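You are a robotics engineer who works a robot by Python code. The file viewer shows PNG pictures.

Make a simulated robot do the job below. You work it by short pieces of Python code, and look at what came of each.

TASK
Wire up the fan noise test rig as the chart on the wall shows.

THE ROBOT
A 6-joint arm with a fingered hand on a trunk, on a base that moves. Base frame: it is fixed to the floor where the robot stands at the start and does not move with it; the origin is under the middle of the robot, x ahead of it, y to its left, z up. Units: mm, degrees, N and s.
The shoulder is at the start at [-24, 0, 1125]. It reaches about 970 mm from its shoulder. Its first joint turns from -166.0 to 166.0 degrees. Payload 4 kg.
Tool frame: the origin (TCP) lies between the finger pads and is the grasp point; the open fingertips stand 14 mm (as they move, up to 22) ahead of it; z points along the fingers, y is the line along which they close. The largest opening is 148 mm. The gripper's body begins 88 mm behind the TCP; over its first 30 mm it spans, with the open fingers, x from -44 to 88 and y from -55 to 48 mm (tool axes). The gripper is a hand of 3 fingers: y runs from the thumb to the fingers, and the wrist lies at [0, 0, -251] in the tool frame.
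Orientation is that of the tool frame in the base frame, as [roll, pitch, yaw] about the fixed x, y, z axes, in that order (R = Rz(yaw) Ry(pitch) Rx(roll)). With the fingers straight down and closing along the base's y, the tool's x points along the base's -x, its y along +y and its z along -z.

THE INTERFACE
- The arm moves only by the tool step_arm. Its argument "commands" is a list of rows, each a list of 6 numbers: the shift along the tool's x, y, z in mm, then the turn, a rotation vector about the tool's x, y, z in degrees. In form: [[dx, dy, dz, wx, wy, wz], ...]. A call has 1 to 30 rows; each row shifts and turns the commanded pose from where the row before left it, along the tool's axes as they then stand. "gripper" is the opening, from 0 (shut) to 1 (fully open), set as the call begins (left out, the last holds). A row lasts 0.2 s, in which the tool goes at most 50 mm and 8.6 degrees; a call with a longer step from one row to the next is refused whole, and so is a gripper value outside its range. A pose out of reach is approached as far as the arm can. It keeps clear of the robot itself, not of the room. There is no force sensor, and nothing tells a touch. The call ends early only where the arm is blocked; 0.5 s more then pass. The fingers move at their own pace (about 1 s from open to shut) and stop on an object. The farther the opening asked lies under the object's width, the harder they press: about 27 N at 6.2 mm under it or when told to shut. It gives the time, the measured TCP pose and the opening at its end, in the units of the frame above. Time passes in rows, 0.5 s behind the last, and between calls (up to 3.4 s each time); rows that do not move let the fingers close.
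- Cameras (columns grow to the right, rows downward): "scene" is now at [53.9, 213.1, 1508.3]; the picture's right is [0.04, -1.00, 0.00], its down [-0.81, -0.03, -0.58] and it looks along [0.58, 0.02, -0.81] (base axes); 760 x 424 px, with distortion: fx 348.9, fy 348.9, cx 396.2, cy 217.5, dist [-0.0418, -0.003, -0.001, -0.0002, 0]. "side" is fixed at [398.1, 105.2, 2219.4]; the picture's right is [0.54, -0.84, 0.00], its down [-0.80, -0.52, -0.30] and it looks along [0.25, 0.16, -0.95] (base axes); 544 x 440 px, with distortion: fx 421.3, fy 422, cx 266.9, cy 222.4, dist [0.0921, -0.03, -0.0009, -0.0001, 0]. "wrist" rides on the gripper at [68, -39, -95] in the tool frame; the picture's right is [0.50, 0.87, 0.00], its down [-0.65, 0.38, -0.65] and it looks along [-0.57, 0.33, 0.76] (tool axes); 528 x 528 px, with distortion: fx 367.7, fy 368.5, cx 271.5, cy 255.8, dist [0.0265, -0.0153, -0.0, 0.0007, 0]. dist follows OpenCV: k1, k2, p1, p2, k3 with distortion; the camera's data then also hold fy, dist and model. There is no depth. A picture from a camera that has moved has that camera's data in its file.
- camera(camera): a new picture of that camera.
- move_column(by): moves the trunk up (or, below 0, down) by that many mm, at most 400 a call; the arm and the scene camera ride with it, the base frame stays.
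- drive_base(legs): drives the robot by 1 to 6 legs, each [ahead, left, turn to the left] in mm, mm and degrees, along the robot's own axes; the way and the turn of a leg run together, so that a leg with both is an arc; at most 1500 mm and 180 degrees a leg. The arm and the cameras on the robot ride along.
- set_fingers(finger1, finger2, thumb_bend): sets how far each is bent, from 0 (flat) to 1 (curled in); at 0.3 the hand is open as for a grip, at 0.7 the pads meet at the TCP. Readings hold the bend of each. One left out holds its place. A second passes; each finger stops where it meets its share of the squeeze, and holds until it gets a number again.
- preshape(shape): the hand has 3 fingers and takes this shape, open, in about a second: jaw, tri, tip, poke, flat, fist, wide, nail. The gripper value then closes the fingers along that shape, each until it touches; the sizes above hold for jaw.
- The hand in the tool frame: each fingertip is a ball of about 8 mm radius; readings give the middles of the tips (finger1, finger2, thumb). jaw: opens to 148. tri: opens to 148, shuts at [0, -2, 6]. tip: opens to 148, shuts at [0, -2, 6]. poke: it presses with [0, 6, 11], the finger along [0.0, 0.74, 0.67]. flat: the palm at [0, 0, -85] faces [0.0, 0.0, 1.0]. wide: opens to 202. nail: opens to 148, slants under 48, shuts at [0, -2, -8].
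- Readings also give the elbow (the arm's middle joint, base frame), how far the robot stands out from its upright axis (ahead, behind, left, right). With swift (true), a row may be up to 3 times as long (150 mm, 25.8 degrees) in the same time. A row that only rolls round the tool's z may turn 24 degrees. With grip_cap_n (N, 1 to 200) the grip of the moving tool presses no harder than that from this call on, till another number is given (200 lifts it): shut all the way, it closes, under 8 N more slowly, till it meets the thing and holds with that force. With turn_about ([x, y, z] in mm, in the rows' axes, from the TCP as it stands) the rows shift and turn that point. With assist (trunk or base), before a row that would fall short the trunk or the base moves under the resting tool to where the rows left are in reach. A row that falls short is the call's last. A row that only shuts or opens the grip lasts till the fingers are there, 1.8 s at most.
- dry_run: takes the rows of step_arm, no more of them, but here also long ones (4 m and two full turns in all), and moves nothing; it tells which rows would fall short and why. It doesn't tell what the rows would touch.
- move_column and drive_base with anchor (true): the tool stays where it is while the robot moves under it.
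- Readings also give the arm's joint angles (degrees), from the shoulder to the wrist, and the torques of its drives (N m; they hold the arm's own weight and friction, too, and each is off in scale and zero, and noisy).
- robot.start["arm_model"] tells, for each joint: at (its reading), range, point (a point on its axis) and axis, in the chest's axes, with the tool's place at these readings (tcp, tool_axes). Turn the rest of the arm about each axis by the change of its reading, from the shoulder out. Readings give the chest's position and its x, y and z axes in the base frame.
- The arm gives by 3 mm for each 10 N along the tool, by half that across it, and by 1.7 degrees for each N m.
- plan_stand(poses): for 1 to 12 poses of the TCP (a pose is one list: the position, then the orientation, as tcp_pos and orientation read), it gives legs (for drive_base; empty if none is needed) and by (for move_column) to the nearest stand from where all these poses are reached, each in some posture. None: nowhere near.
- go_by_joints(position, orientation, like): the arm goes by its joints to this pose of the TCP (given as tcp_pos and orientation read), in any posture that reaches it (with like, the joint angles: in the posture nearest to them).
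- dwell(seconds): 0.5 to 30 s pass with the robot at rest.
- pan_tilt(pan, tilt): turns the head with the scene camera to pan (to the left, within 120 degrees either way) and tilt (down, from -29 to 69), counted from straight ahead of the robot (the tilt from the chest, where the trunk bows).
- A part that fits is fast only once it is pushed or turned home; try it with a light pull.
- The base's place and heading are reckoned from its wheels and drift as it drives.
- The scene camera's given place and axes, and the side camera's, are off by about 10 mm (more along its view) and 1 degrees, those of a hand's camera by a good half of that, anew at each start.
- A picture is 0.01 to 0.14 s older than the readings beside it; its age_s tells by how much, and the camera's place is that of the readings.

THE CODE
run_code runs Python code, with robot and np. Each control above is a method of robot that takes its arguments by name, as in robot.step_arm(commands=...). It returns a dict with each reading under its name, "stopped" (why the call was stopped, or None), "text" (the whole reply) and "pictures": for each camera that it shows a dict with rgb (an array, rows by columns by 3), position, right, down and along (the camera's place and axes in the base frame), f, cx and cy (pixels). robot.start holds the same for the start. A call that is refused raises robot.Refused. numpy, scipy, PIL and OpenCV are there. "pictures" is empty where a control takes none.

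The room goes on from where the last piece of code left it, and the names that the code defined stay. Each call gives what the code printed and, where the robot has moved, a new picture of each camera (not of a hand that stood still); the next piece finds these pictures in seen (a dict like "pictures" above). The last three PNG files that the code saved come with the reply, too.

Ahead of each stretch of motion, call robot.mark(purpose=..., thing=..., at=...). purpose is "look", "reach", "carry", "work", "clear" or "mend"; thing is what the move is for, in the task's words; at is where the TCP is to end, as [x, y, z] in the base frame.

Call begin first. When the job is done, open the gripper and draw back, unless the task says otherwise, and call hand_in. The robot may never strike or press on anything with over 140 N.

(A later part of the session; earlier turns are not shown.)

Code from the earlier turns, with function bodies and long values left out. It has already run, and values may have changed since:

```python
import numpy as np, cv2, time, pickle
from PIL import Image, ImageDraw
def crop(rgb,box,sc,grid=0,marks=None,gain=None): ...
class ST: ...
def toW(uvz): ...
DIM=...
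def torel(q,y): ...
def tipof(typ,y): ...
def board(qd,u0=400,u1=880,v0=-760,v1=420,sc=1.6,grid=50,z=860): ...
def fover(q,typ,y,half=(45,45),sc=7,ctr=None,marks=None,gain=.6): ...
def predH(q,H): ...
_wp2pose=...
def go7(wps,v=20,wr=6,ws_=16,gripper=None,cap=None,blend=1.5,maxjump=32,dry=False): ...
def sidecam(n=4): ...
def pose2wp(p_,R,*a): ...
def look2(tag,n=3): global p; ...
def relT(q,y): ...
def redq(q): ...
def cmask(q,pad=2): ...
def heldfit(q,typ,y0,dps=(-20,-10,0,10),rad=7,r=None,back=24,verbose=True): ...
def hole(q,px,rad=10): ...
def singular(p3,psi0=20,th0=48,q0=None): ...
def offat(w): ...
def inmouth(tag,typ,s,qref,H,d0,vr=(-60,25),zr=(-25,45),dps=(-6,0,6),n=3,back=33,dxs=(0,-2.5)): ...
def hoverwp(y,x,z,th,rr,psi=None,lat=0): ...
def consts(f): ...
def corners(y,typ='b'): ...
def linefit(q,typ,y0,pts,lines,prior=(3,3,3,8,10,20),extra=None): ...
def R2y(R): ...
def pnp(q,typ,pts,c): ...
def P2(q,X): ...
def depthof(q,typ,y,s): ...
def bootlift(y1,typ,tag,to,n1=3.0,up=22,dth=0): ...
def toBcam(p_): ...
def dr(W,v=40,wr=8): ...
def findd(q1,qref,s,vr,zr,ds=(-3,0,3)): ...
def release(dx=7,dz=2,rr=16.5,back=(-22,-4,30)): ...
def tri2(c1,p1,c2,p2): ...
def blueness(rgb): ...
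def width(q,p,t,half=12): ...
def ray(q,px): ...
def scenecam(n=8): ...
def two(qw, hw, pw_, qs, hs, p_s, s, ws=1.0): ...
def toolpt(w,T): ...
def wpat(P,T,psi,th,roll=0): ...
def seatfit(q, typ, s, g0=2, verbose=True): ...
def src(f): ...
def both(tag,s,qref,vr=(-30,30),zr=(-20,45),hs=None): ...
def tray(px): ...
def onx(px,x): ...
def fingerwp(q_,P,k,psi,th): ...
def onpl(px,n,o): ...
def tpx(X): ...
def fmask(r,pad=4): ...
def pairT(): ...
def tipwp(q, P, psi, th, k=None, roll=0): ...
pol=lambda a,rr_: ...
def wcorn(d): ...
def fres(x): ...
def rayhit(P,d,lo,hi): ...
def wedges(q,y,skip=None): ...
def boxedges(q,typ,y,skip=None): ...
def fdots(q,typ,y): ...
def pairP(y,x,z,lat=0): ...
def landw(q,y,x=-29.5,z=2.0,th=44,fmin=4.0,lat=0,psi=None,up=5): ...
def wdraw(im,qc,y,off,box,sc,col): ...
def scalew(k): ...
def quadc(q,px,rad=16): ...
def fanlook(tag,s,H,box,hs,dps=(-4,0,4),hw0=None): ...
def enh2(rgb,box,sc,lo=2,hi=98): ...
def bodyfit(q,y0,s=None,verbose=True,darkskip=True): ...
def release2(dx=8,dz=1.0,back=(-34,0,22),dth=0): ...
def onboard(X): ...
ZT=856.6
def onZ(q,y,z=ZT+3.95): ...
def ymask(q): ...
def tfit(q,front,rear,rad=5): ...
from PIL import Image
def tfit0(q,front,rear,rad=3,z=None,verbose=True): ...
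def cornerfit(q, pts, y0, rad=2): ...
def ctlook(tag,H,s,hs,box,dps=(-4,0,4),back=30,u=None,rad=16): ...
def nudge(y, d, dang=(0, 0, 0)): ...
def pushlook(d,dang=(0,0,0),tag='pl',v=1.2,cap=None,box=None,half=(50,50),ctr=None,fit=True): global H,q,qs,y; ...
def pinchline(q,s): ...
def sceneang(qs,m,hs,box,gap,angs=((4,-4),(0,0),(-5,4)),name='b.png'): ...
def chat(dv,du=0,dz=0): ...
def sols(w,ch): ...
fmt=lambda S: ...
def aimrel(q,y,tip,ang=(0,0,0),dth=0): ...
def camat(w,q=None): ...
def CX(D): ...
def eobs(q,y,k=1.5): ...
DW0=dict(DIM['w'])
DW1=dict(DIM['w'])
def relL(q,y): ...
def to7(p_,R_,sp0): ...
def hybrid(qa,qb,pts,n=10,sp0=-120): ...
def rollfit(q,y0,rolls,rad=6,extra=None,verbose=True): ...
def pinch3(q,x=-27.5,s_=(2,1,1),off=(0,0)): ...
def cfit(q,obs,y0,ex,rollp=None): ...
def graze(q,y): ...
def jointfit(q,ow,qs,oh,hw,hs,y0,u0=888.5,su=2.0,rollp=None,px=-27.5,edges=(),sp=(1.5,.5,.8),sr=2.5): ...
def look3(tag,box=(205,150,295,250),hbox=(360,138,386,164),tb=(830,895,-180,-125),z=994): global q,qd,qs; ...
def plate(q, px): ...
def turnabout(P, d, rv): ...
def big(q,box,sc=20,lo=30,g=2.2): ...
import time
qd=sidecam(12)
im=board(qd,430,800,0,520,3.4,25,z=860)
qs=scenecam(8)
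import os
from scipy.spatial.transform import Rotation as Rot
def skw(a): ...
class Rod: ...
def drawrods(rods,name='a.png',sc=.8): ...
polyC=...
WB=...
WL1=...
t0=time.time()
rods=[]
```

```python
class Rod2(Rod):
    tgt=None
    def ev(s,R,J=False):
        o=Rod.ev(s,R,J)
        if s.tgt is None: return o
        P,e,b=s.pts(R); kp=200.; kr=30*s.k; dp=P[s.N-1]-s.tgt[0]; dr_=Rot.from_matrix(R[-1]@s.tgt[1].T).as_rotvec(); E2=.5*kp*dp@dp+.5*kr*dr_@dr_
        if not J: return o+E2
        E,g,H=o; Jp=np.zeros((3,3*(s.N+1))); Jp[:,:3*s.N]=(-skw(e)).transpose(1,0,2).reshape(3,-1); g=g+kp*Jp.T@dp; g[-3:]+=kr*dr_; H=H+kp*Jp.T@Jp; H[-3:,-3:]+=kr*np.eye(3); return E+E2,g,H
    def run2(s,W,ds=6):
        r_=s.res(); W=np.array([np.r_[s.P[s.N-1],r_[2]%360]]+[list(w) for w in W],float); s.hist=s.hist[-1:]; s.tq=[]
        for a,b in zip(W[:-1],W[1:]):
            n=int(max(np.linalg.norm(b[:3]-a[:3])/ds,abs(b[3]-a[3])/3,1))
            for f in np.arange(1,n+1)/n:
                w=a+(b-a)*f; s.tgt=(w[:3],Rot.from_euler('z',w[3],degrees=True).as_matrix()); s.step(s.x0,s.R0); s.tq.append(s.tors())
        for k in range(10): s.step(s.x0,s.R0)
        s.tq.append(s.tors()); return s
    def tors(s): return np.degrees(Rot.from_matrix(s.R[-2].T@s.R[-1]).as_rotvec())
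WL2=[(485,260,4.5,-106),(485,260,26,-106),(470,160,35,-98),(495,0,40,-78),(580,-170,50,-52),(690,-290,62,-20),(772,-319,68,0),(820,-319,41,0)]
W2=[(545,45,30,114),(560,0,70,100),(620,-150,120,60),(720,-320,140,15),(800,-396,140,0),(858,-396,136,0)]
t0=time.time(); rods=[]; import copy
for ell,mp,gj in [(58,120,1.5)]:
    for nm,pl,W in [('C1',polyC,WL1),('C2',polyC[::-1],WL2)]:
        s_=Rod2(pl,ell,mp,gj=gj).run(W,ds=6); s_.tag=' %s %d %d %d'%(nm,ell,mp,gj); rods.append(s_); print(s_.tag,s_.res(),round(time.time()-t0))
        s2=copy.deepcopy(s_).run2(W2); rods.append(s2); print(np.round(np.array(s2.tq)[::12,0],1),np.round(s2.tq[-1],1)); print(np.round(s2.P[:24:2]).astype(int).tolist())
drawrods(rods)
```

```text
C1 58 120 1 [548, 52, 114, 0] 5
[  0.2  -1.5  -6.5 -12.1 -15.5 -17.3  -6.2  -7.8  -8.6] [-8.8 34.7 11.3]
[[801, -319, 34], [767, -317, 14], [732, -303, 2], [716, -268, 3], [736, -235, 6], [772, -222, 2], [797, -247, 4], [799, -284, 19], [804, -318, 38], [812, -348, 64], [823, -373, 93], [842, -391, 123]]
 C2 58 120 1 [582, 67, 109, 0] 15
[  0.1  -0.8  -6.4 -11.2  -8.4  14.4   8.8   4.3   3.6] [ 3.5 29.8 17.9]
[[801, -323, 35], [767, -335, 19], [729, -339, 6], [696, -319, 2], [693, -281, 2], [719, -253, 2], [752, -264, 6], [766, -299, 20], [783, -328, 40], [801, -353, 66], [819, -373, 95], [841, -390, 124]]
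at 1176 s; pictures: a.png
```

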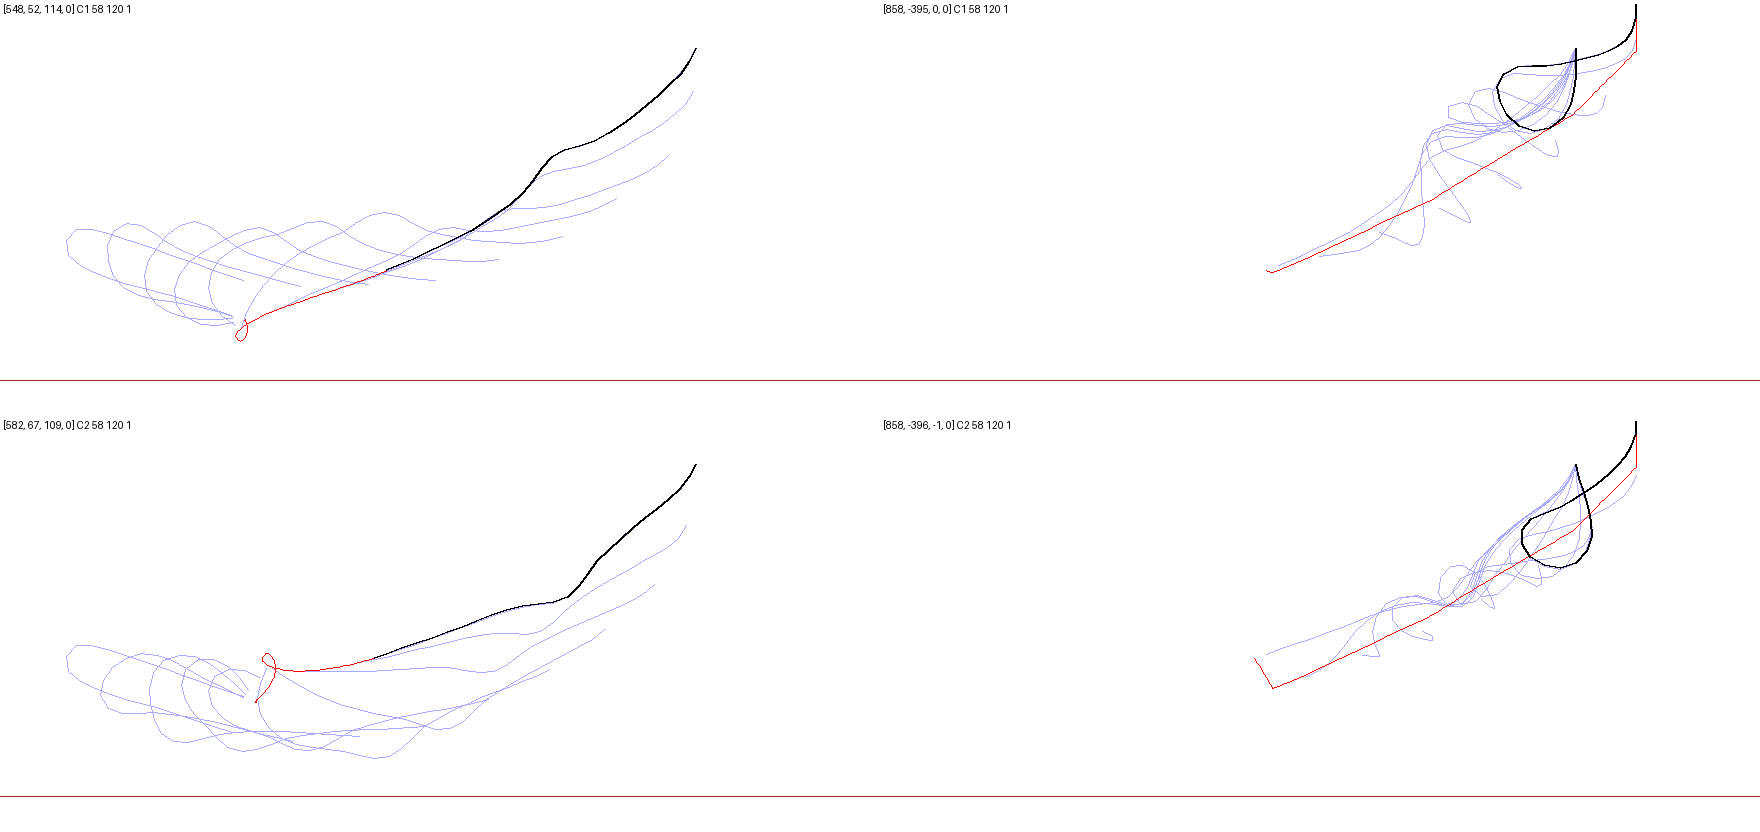

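```python
DIM['w'].update(DW0); print(DIM['w'],DW0,DW1)
sp_keep=ST.spin; ST.spin=-120
for p3 in [(560,-100,905),(600,-170,910),(650,-230,915),(700,-280,925),(740,-310,930),(700,-280,960),(700,-100,1050),(740,-200,1060),(660,-100,1030)]:
    S,qq=singular(np.array(p3,float),0,44,q0=[20,20,0,100,-87,2,-90]); print(p3,np.round(S),np.round(qq))
for w in [(529,247,866,-108,44,0),(485,260,866,-106,44,0),(470,160,895,-98,44,0),(495,0,900,-78,44,0),(580,-170,910,-52,44,0),(772,-319,925,0,44,0),(582,67,866,109,44,0)]:
    print(w,[np.round(x).tolist() for x in sols(np.array(w,float),ST.ch)])
ST.spin=sp_keep
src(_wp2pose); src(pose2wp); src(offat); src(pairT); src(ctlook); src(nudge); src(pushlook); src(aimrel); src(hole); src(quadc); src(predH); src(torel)
```

```text
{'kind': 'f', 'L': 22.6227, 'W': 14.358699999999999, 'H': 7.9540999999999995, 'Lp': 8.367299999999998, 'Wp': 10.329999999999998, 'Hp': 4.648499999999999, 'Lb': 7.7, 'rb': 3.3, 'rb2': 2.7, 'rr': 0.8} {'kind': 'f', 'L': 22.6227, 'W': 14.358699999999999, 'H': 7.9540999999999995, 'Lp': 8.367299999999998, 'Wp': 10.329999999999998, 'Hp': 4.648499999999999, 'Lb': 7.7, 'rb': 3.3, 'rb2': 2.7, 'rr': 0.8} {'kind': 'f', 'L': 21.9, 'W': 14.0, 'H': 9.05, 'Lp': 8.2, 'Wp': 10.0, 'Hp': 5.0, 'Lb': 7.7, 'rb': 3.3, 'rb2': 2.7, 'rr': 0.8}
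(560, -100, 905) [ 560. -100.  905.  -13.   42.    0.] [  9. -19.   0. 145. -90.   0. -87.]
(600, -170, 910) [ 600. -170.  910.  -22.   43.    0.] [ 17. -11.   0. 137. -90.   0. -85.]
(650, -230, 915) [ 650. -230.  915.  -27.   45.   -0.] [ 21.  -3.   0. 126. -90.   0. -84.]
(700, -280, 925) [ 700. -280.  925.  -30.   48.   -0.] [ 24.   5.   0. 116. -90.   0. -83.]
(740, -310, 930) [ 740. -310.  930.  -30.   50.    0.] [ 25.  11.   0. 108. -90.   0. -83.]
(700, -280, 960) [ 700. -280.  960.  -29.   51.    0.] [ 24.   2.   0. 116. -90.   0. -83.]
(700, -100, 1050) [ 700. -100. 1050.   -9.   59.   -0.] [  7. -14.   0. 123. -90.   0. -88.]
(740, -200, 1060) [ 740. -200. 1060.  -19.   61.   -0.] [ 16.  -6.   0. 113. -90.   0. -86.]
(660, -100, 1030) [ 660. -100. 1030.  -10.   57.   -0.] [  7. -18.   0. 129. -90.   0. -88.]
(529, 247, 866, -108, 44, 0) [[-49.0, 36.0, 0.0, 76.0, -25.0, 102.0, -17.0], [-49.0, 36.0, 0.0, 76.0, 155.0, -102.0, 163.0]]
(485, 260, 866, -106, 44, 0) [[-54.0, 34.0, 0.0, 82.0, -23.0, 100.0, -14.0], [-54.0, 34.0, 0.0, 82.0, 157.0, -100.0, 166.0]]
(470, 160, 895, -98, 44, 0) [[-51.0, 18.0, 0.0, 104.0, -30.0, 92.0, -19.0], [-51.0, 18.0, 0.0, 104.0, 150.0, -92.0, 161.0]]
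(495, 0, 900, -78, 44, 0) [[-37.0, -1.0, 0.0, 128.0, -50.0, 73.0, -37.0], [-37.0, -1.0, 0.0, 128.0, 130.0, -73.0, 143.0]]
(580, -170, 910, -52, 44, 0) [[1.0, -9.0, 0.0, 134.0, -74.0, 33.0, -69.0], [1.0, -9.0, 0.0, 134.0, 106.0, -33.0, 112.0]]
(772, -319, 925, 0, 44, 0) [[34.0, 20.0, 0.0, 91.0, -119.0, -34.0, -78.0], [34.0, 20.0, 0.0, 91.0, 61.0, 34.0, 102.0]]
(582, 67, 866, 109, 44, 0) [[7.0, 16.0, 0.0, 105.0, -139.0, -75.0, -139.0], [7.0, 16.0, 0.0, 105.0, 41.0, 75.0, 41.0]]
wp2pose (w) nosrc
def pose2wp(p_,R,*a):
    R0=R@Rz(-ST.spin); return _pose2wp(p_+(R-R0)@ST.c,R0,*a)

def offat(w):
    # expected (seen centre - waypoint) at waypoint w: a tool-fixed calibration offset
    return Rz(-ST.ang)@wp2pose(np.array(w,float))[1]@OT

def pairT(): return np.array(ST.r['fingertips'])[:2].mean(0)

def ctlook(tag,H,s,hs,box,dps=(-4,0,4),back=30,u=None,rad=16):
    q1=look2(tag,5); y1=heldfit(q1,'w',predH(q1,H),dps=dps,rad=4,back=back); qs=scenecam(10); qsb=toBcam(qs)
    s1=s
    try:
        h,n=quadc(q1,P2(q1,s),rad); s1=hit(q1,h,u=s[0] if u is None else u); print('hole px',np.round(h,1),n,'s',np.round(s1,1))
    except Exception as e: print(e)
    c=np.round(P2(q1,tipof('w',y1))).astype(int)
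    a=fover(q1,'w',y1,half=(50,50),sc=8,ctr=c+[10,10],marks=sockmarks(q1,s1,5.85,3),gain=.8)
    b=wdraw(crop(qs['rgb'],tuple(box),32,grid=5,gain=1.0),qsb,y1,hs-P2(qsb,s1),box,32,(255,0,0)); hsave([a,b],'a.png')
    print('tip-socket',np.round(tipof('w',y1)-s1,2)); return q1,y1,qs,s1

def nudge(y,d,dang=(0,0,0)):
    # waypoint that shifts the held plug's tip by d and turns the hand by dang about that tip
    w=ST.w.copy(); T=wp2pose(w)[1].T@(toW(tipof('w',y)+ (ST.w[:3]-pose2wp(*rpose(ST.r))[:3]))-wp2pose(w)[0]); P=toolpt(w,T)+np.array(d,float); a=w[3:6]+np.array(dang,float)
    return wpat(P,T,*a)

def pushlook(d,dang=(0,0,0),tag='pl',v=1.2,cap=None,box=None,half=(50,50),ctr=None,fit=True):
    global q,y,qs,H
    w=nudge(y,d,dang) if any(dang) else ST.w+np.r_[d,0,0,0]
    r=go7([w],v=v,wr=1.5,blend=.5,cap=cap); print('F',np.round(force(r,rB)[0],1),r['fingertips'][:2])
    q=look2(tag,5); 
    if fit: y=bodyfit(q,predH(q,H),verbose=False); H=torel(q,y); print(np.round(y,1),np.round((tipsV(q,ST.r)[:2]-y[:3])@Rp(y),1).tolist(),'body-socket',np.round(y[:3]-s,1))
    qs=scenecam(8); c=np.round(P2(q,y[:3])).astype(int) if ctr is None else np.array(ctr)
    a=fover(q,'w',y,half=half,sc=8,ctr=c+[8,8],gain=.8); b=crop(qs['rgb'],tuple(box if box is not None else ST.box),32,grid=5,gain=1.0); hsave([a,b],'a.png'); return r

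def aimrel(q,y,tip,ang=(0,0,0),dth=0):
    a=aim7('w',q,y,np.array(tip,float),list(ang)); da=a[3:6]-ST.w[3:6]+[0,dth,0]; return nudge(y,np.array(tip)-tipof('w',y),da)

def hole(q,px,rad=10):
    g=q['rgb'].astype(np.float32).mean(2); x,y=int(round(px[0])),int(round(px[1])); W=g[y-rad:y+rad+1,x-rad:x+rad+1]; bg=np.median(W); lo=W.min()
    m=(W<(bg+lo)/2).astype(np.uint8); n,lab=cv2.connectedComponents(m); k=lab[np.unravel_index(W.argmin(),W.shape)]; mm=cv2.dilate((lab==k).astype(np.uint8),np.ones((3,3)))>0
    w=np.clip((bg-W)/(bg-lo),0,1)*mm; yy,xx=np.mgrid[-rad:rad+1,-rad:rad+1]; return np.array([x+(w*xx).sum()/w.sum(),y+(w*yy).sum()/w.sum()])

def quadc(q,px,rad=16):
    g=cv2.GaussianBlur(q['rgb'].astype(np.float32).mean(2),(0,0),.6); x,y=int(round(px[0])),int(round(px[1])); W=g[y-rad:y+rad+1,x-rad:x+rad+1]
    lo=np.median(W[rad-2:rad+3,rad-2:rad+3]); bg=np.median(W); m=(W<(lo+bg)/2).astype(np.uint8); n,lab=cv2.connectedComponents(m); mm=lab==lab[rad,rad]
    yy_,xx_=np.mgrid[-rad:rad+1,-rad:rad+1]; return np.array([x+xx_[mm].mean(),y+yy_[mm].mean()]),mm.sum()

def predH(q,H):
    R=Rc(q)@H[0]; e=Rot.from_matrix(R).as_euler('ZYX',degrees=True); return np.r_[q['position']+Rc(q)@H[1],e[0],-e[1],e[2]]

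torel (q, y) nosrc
at 1176 s; pictures: none, as the robot has not moved
```

```python
WL1=[(529,246,4.5,-108),(529,246,26,-108),(520,150,35,-98),(530,0,40,-76),(580,-140,50,-48),(650,-230,58,-27),(720,-300,68,-8),(772,-319,68,0),(820,-319,41,0)]
WL2=[(485,260,4.5,-106),(485,260,26,-106),(470,160,35,-98),(490,0,40,-78),(565,-140,50,-50),(650,-230,58,-27),(720,-300,68,-8),(772,-319,68,0),(820,-319,41,0)]
t0=time.time(); rods=[]
for ell,mp,gj,mu in [(45,250,1,.8),(60,60,2,.5),(75,100,2,.5),(60,200,1,1.)]:
    for nm,pl,W in [('C1',polyC,WL1),('C2',polyC[::-1],WL2)]:
        s_=Rod2(pl,ell,mp,mu=mu,gj=gj).run(W,ds=7); s_.tag=' %s %d %d %d %.1f'%(nm,ell,mp,gj,mu); rods.append(s_); print(s_.tag,s_.res(),round(time.time()-t0),'max roll',round(max(abs(np.degrees(np.arctan2(R[2,1],R[2,2]))) for _,_,R in s_.hist)))
drawrods(rods,sc=.75)
```

```text
C1 45 250 1 0.8 [554, 64, 116, 0] 3 max roll 0
 C2 45 250 1 0.8 [578, 77, 113, 0] 6 max roll 0
 C1 60 60 2 0.5 [537, 36, 115, 0] 9 max roll 0
 C2 60 60 2 0.5 [597, 58, 105, 0] 11 max roll 0
 C1 75 100 2 0.5 [518, 11, 121, 0] 14 max roll 0
 C2 75 100 2 0.5 [613, 48, 102, 0] 17 max roll 0
 C1 60 200 1 1.0 [553, 61, 116, 0] 20 max roll 0
 C2 60 200 1 1.0 [576, 71, 112, 0] 24 max roll 1
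at 1176 s; pictures: a.png
```

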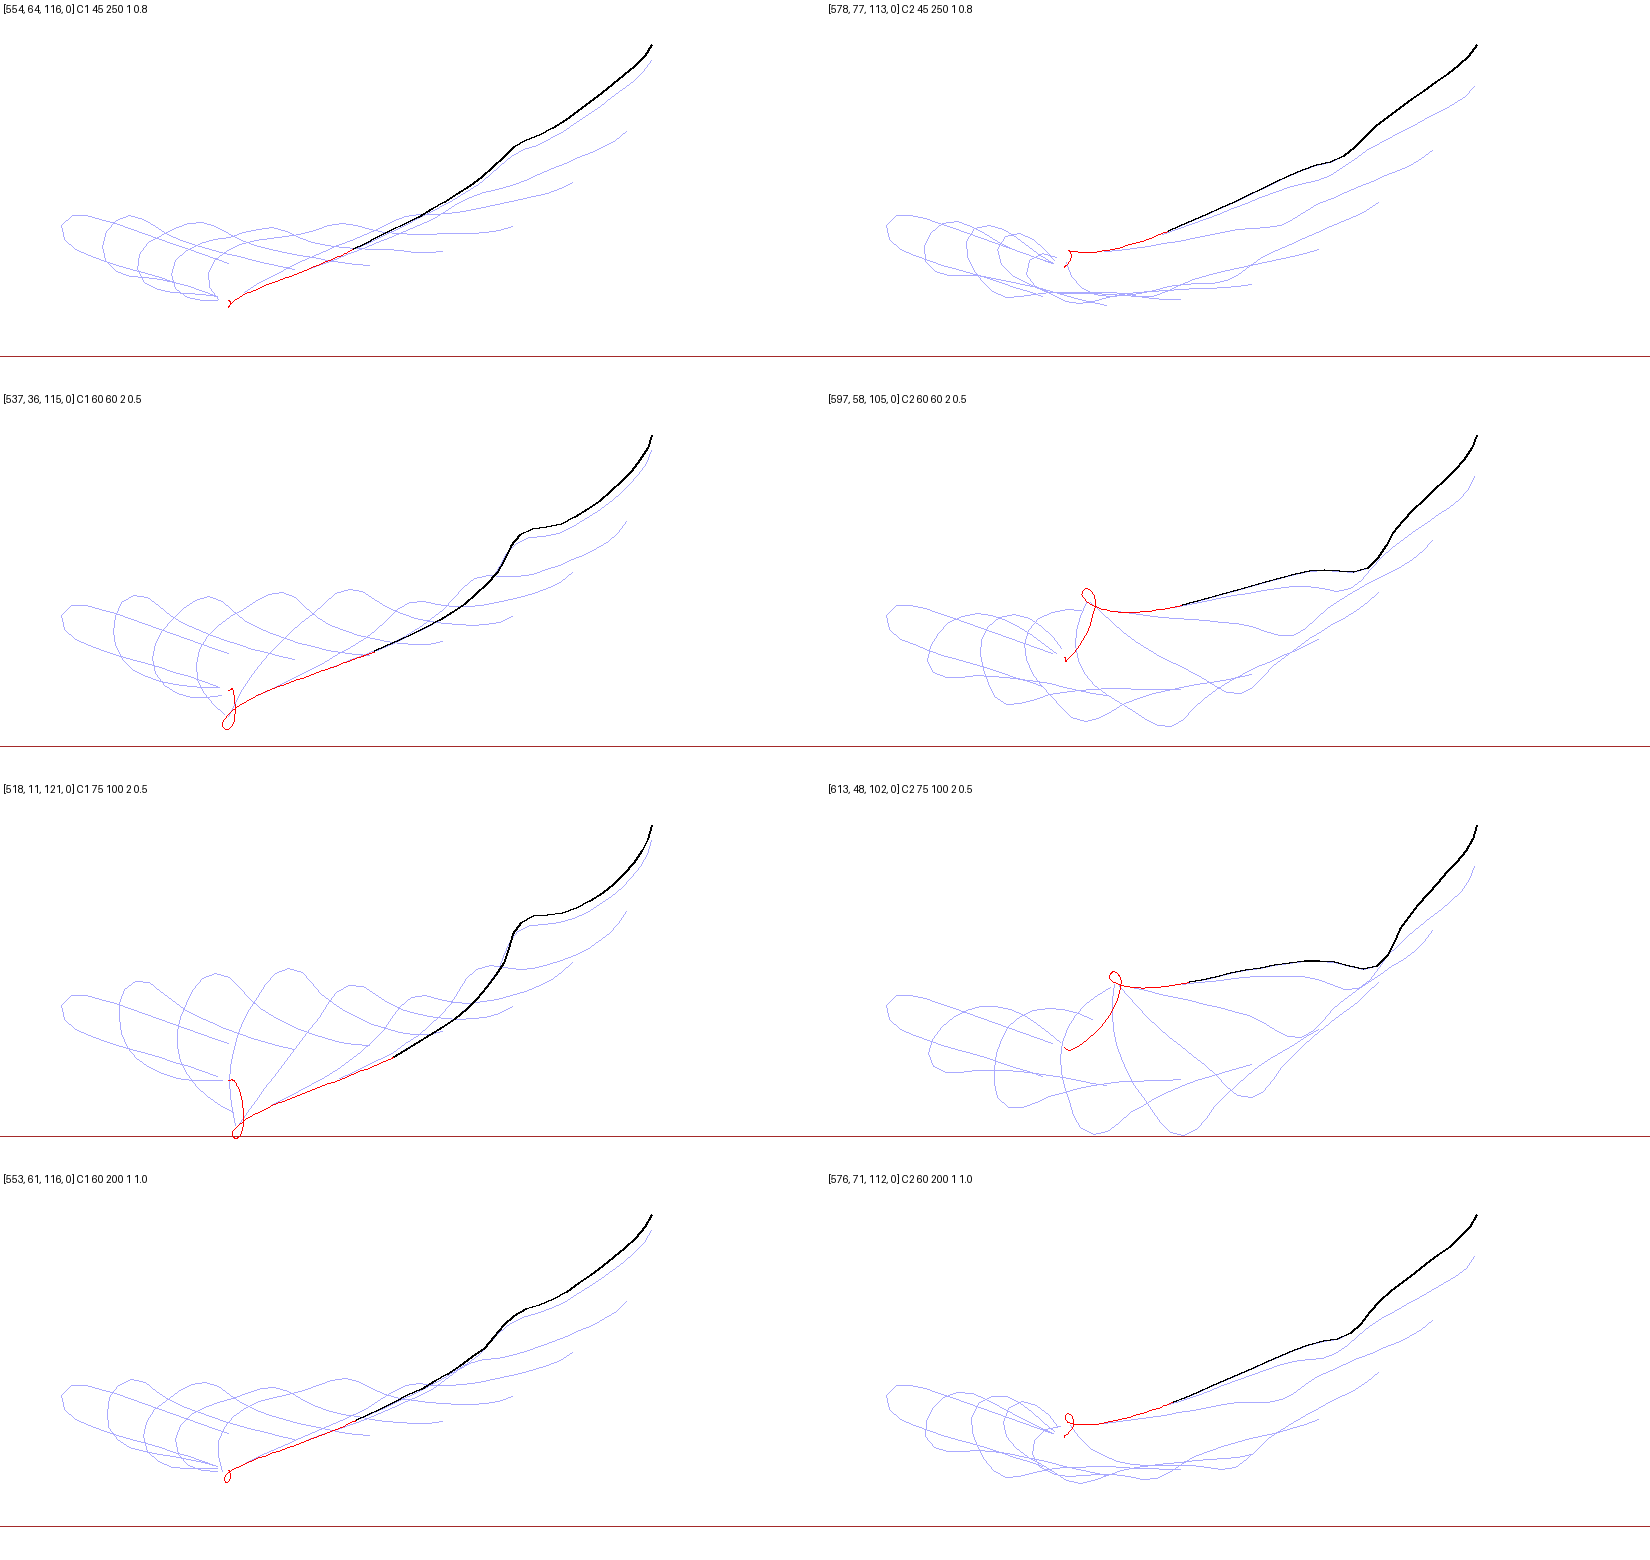

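```python
w0=ST.w.copy(); sp0=ST.spin
ST.spin=-120
S,qS=singular(np.array([690,-90,1040.]),0,55,q0=[10,-10,0,120,-87,2,-90])
# plug estimate from the board: boot end (485,260), front (476,228)
yC=np.r_[np.array([476.,228])+np.array([-3,-8])-8.3*np.array([np.cos(np.radians(-106)),np.sin(np.radians(-106))]),ZT+4,-106,0,0]
print(yC,tipof('w',yC))
hov=tipwp(None,pairP(yC,-38,26),-106,44)
ST.spin=sp0
print(S,qS,hov)
W=[np.r_[w0+[-10,-5,2,0,0,0],sp0],np.r_[w0+[-50,-26,15,0,-2,0],sp0-6],np.r_[745,-160,1040,14,60,0,-112],np.r_[S+[12,-18,0,11,0,0],-120],np.r_[S,-120],np.r_[S+[-12,20,-2,-11,0,0],-120],np.r_[570,90,990,-65,49,0,-120],np.r_[hov+[8,15,45,6,0,0],-120],np.r_[hov,-120]]
go7(W,v=[8,14,30,30,30,30,40,36,14],wr=8,dry=True); P=dr(W)
```

```text
[ 475.29  227.98  860.6  -106.      0.      0.  ] [472.98 219.94 860.6 ]
[ 690.    -90.   1040.     -8.04   57.97   -0.  ] [  5.75 -15.07   0.   124.59 -90.     0.   -88.54] [ 488.34  273.07  907.47 -106.     44.      0.  ]
dry 30 0.0 15.6 [[27, 21, 89, -89, -51, -54], [30, 17, 92, -91, -53, -58], [30, 8, 102, -93, -47, -77], [23, -6, 115, -93, -30, -96], [2, -16, 125, -89, 6, -87], [-26, -12, 124, -76, 51, -74], [-43, 1, 112, -60, 80, -57], [-52, 14, 97, -45, 96, -42], [-56, 28, 77, -31, 108, -27], [-56, 33, 74, -25, 109, -18]] [-55.  33.   0.  77. -23. 106. -15.]
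22 [ 0.  15.7] q1 min -57.0 every row is in reach
at 1176 s; pictures: scene, wrist, side
```

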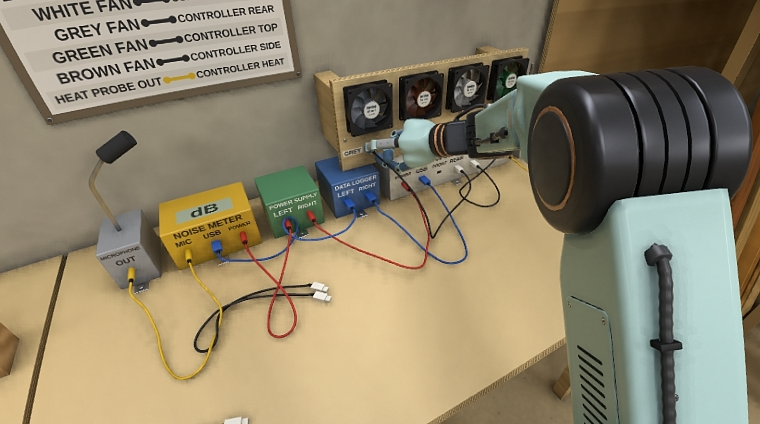

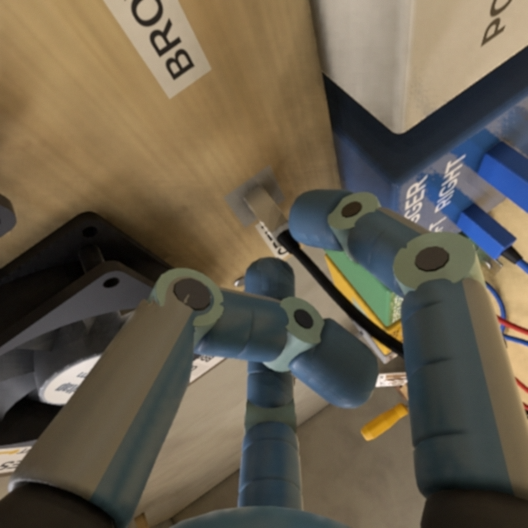

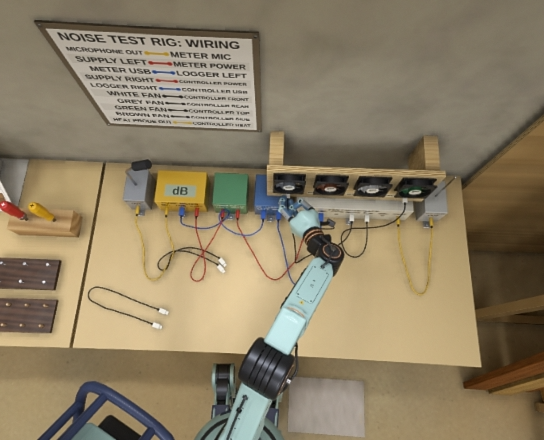

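```python
robot.mark(purpose="clear", thing=ST.thing, at=list(np.round(toW(W[1][:3]),0)))
r=go7(W[:2],v=[7,12],wr=6)
qg=look2('g',4); Image.fromarray(qg['rgb']).save('a.png')
ST.thing='black cable for WHITE FAN - CONTROLLER FRONT'
robot.mark(purpose="reach", thing=ST.thing, at=list(np.round(toW(hov[:3]),0)))
r=go7(W[2:],v=[30,30,30,30,40,36,14],wr=8,cap=14)
q=look2('c2',5); crop(q['rgb'],(160,120,360,320),4,grid=20).save('b.png'); print(P2(q,yC[:3]))
```

```text
t 1178.2 7 rows; at [ 801.9  -190.65 1019.4    30.48   65.32  -11.12] -56.46168801511499 err [ 0.22 -1.12 -0.52  0.15 -0.01  0.23] q [31.6, 16.0, 0.0, 93.6, -92.2, -54.9, -59.4]
t 1183.6 25 rows; at [ 488.34  273.07  907.47 -106.     44.      0.  ] -120.0 err [-0.51  0.04 -1.44  0.12  0.2   0.1 ] q [-55.0, 32.9, 0.0, 77.0, -23.3, 106.0, -14.9]
[265.83 174.4 ]
at 1184 s; pictures: scene, wrist, side, a.png, b.png
```

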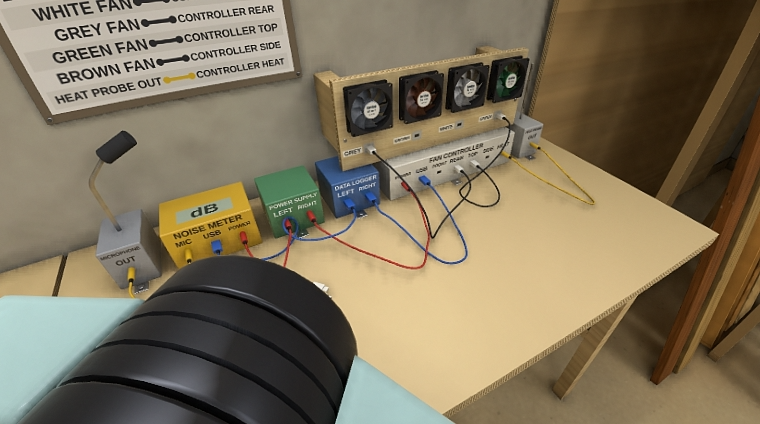

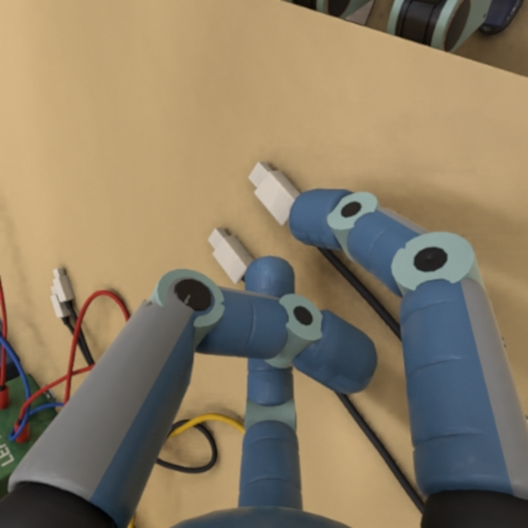

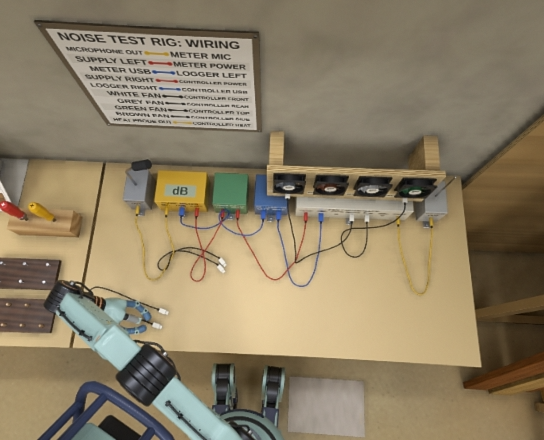

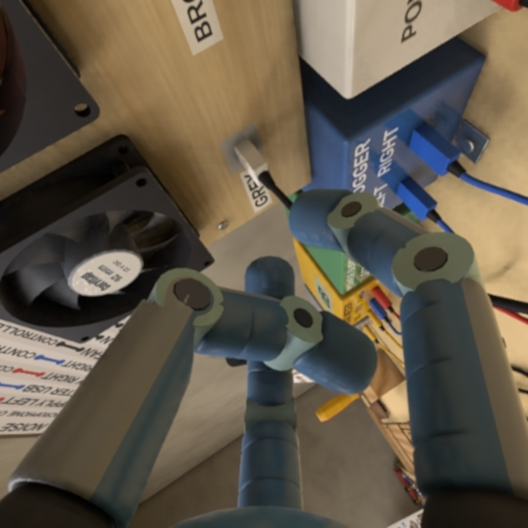

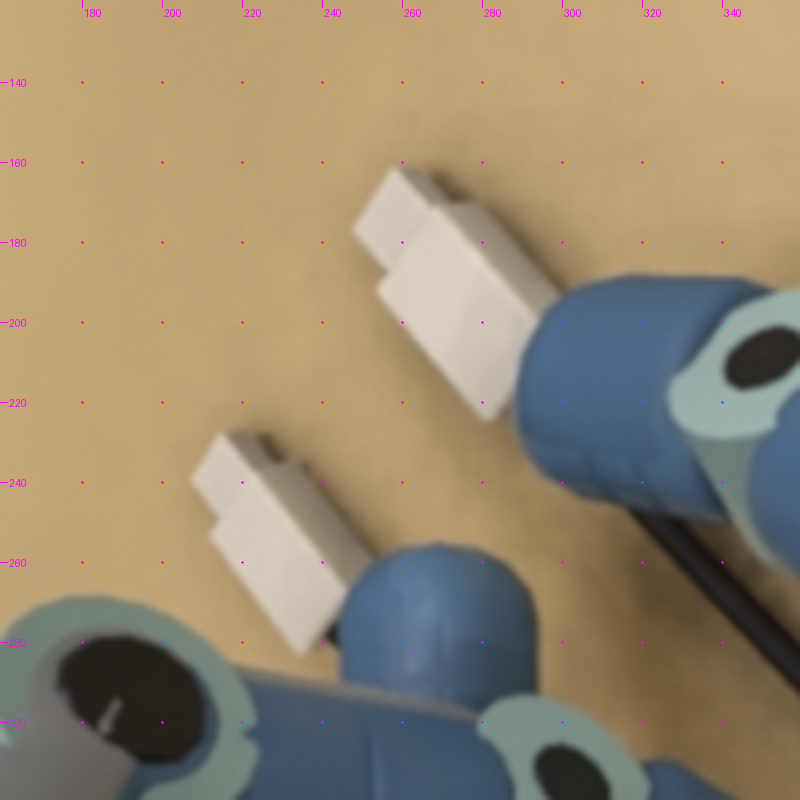

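```python
y=tfit0(q,(261.3,181.3),(289,214)); relT(q,y); print(y)
fover(q,'w',y,half=(50,50),sc=8).save('a.png')
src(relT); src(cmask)
```

```text
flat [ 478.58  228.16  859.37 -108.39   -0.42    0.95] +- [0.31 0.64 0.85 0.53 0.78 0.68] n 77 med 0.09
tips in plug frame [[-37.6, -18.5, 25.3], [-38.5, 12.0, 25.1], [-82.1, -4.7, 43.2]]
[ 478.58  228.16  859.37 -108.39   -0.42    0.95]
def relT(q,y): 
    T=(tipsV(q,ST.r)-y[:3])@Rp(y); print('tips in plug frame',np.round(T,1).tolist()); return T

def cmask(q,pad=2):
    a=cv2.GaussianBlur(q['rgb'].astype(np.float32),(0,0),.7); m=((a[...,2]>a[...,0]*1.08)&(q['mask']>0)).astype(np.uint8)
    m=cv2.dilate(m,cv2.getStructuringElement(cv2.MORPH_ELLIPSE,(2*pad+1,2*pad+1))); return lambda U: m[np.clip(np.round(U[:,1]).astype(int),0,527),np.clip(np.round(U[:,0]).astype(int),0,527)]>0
at 1184 s; pictures: a.png
```

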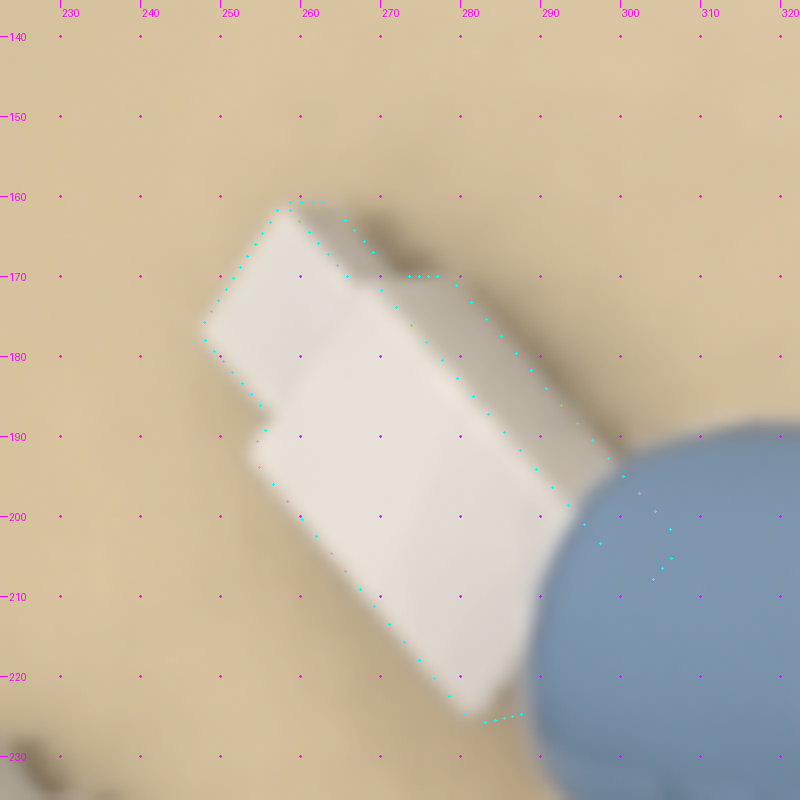

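```python
q,y1,rA=landw(q,y,x=-29.3,z=2,th=44)
fover(q,'w',y1,half=(55,55),sc=8).save('a.png')
```

```text
t 1185.0 5 rows; at [ 489.43  263.67  892.04 -108.39   44.      0.  ] -120.0 err [ 0.42 -3.33 -1.2  -0.09  0.1  -0.1 ] q [-53.3, 32.9, 0.0, 78.9, -22.1, 104.0, -13.5]
tips in plug frame [[-29.0, -15.1, 11.1], [-28.6, 15.4, 10.7], [-73.0, 0.5, 28.8]]
t 1186.2 4 rows; at [ 489.73  264.18  882.81 -108.63   44.      0.  ] -120.0 err [-0.81 -0.72  0.33  0.15  0.2  -0.1 ] q [-53.2, 33.7, 0.0, 79.0, -22.1, 103.3, -13.3]
[-0.1  -0.   -3.88] [ 14.8   7.2   4.  -15.5   6.3   5.2]
t 1186.7 2 rows; at [ 489.73  264.18  881.51 -108.63   44.      0.  ] -120.0 err [ 0.76 -1.41  2.02  0.15  0.3  -0.1 ] q [-53.2, 33.7, 0.0, 79.0, -22.1, 103.4, -13.3]
[ 1.38  2.87 -6.07] [ 14.8   8.4   4.9 -15.2   8.3   5.4]
flat [ 477.94  226.72  859.35 -107.86   -1.41    1.25] +- [0.22 0.4  0.51 0.6  0.87 0.52] n 83 med 0.16
tips in plug frame [[-29.7, -14.7, 4.4], [-28.9, 15.3, 3.4], [-73.8, 1.2, 20.0]]
at 1187 s; pictures: scene, wrist, side, a.png
```

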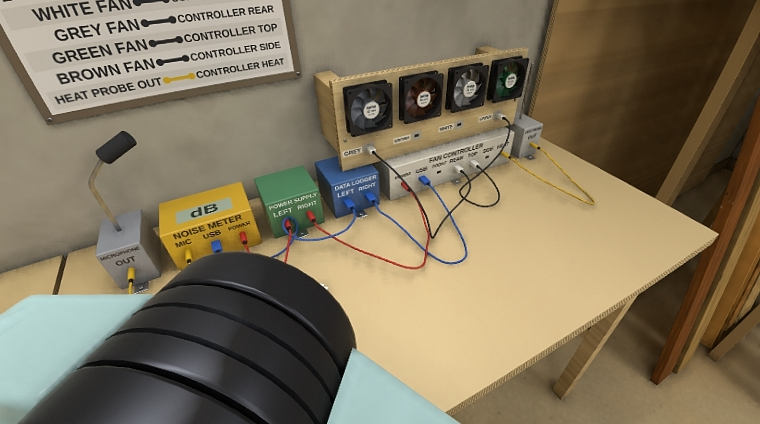

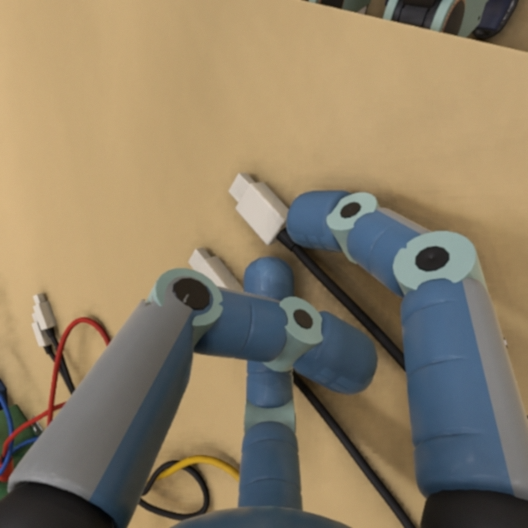

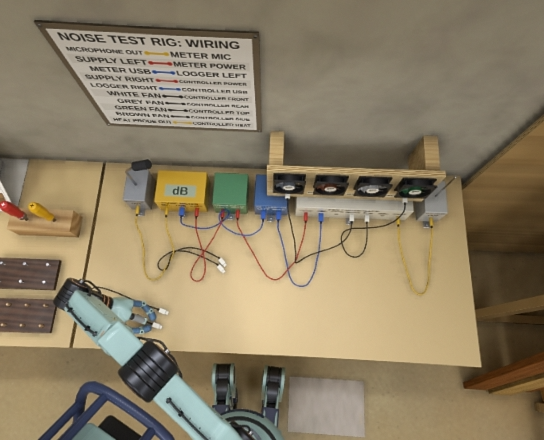

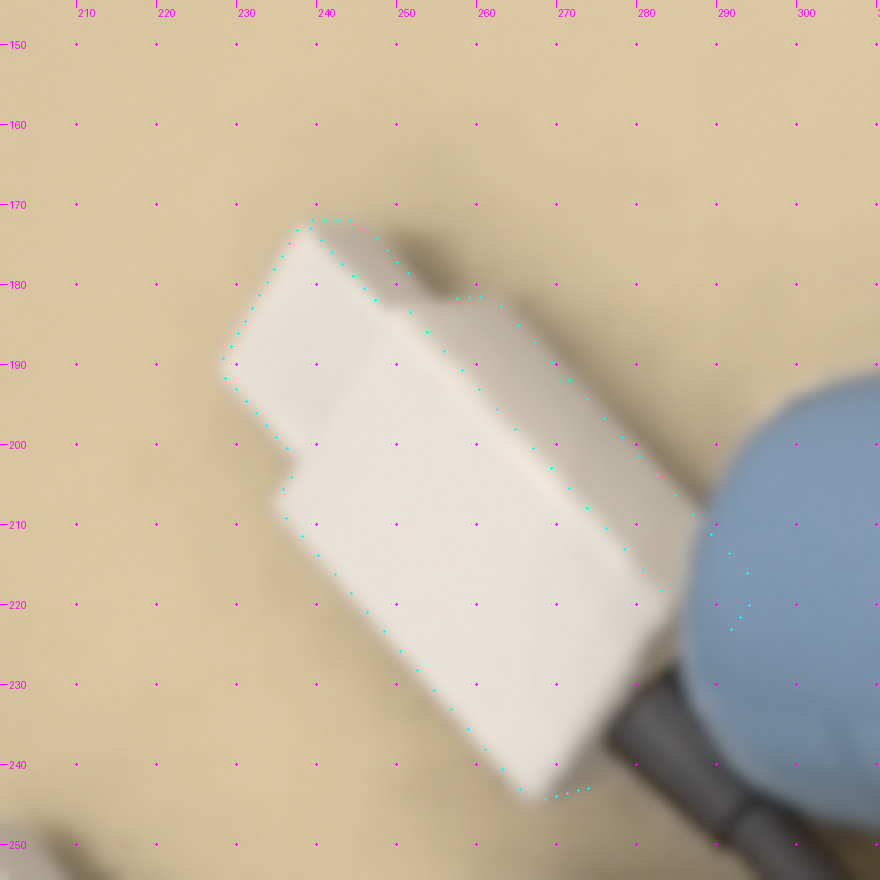

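```python
H=torel(q,y1)
r=bootlift(y1,'w','c2',(772,-319,925))
q=look2('c2h',5); y=heldfit(q,'w',predH(q,H),dps=(-20,-10,0,10),rad=7,back=29); H=torel(q,y)
fover(q,'w',y,half=(55,55),sc=8).save('a.png')
```

```text
[[7.3, 1.4, 1.2], [-8.2, 2.5, 1.2], [0.0, 27.4, -40.1]]
t 1189.0 5 rows; at [ 489.73  264.18  884.51 -108.63   44.      0.  ] -120.0 err [ 0.03 -0.88 -0.06  0.15  0.1  -0.1 ] q [-53.2, 33.6, 0.0, 79.1, -22.1, 103.2, -13.3]
[[7.3, 1.4, 1.2], [-8.2, 2.5, 1.2], [-0.1, 28.1, -41.9]]
t 1190.2 5 rows; at [ 489.73  264.18  889.51 -108.63   44.      0.  ] -120.0 err [-0.28 -1.98 -0.56  0.15  0.1  -0.1 ] q [-53.4, 33.2, 0.0, 78.9, -22.0, 103.7, -13.4]
[[7.3, 1.4, 1.2], [-8.2, 2.5, 1.2], [-0.1, 28.1, -41.9]]
t 1191.5 5 rows; at [ 489.73  264.18  903.51 -108.63   44.      0.  ] -120.0 err [-0.92 -0.9  -0.26  0.15  0.1  -0.1 ] q [-53.6, 32.3, 0.0, 78.0, -22.0, 105.5, -13.8]
[[7.3, 1.4, 1.2], [-8.2, 2.5, 1.2], [-0.1, 28.1, -41.9]]
flat [ 478.17  225.22  887.13 -107.65   -0.12   -0.12] +- [0.25 0.59 0.61 0.85 1.27 0.58] n 77 med 0.07
score 33.6 [[-29.1, -7.7, 4.1], [-29.7, 7.8, 3.4], [-78.2, 0.4, 16.4]] th_eff 44.1
at 1191 s; pictures: scene, wrist, side, a.png
```

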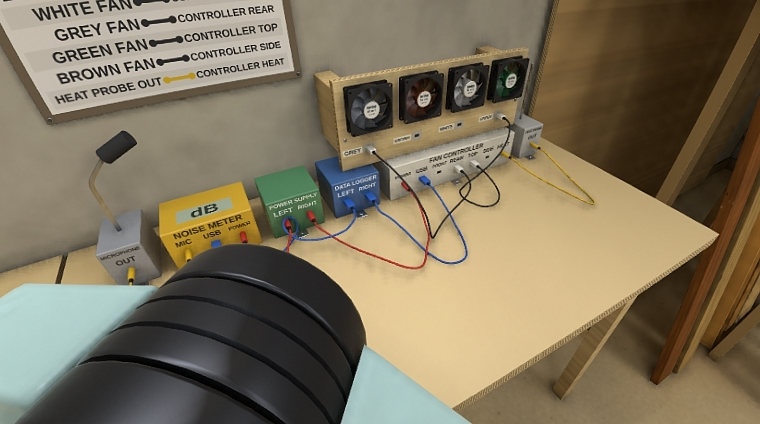

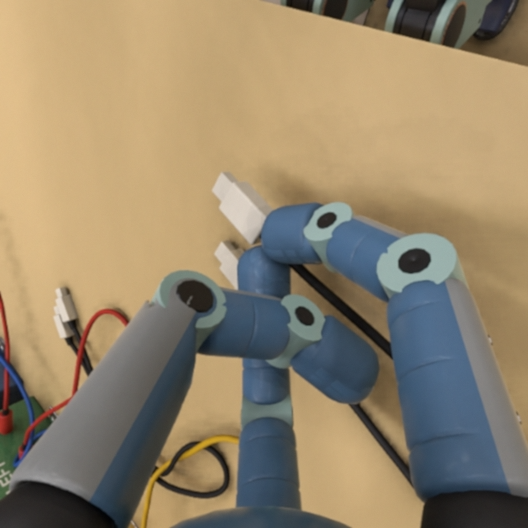

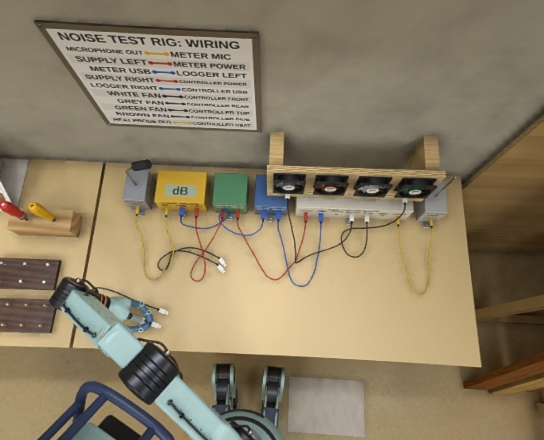

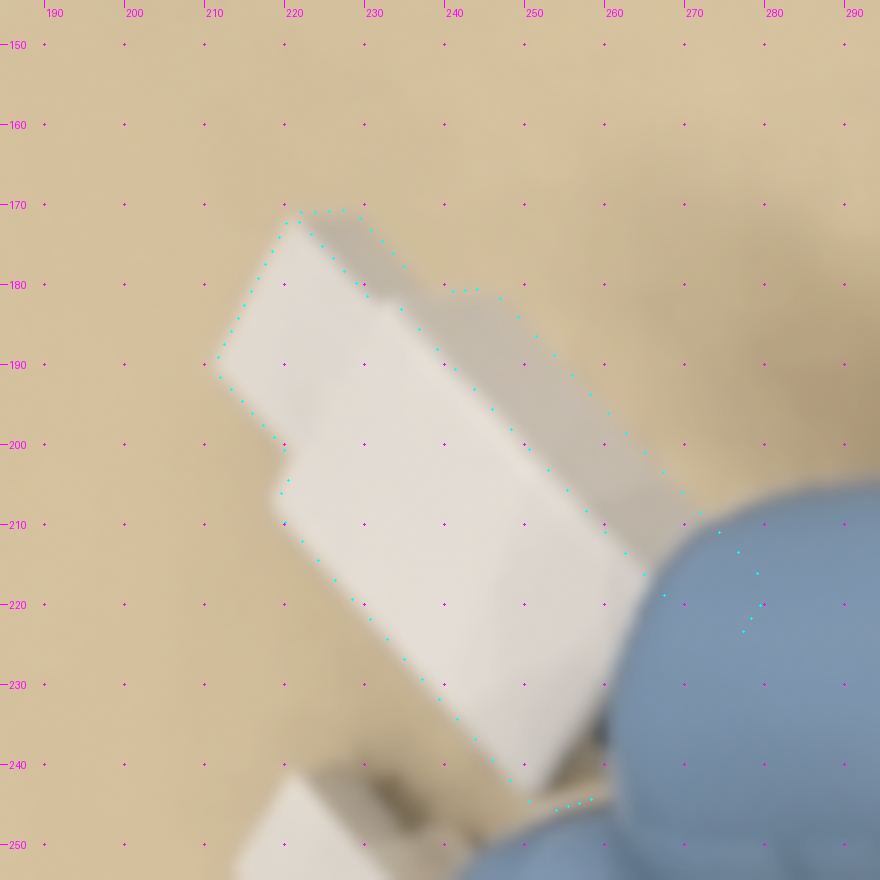

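```python
S,qS=singular(np.array([650,-228,932.]),-25,45,q0=[20,-3,0,125,-87,2,-85]); print(S,qS)
W=[np.array([472,160,910,-99,44,0.]),np.array([492,5,915,-79,44,0]),np.array([562,-130,923,-54,45,0]),S+[-24,26,-2,-8,0,0],S,S+[24,-24,2,8,0,0],np.array([725,-300,938,-6,45.5,0]),np.array([772,-320,926,0,44,0])]
go7(W,v=[22,30,30,28,28,28,24,14],wr=6,dry=True); P=dr(W)
```

```text
[ 650.   -228.    932.    -26.57   46.48    0.  ] [ 21.1   -4.54   0.   126.47 -90.     0.   -83.8 ]
dry 29 0.0 9.1 [[-53, 31, 81, -23, 104, -14], [-52, 21, 96, -27, 97, -18], [-48, 11, 111, -35, 89, -26], [-40, 0, 125, -46, 78, -36], [-26, -8, 133, -59, 63, -51], [-7, -12, 135, -72, 40, -67], [13, -8, 131, -86, 13, -78], [28, 1, 120, -99, -12, -84], [34, 11, 103, -112, -28, -82], [34, 19, 93, -118, -33, -78]] [  34.   20.    0.   91. -120.  -34.  -78.]
19 [ 0.  12.8] q1 min -53.0 every row is in reach
at 1191 s; pictures: scene, wrist, side
```

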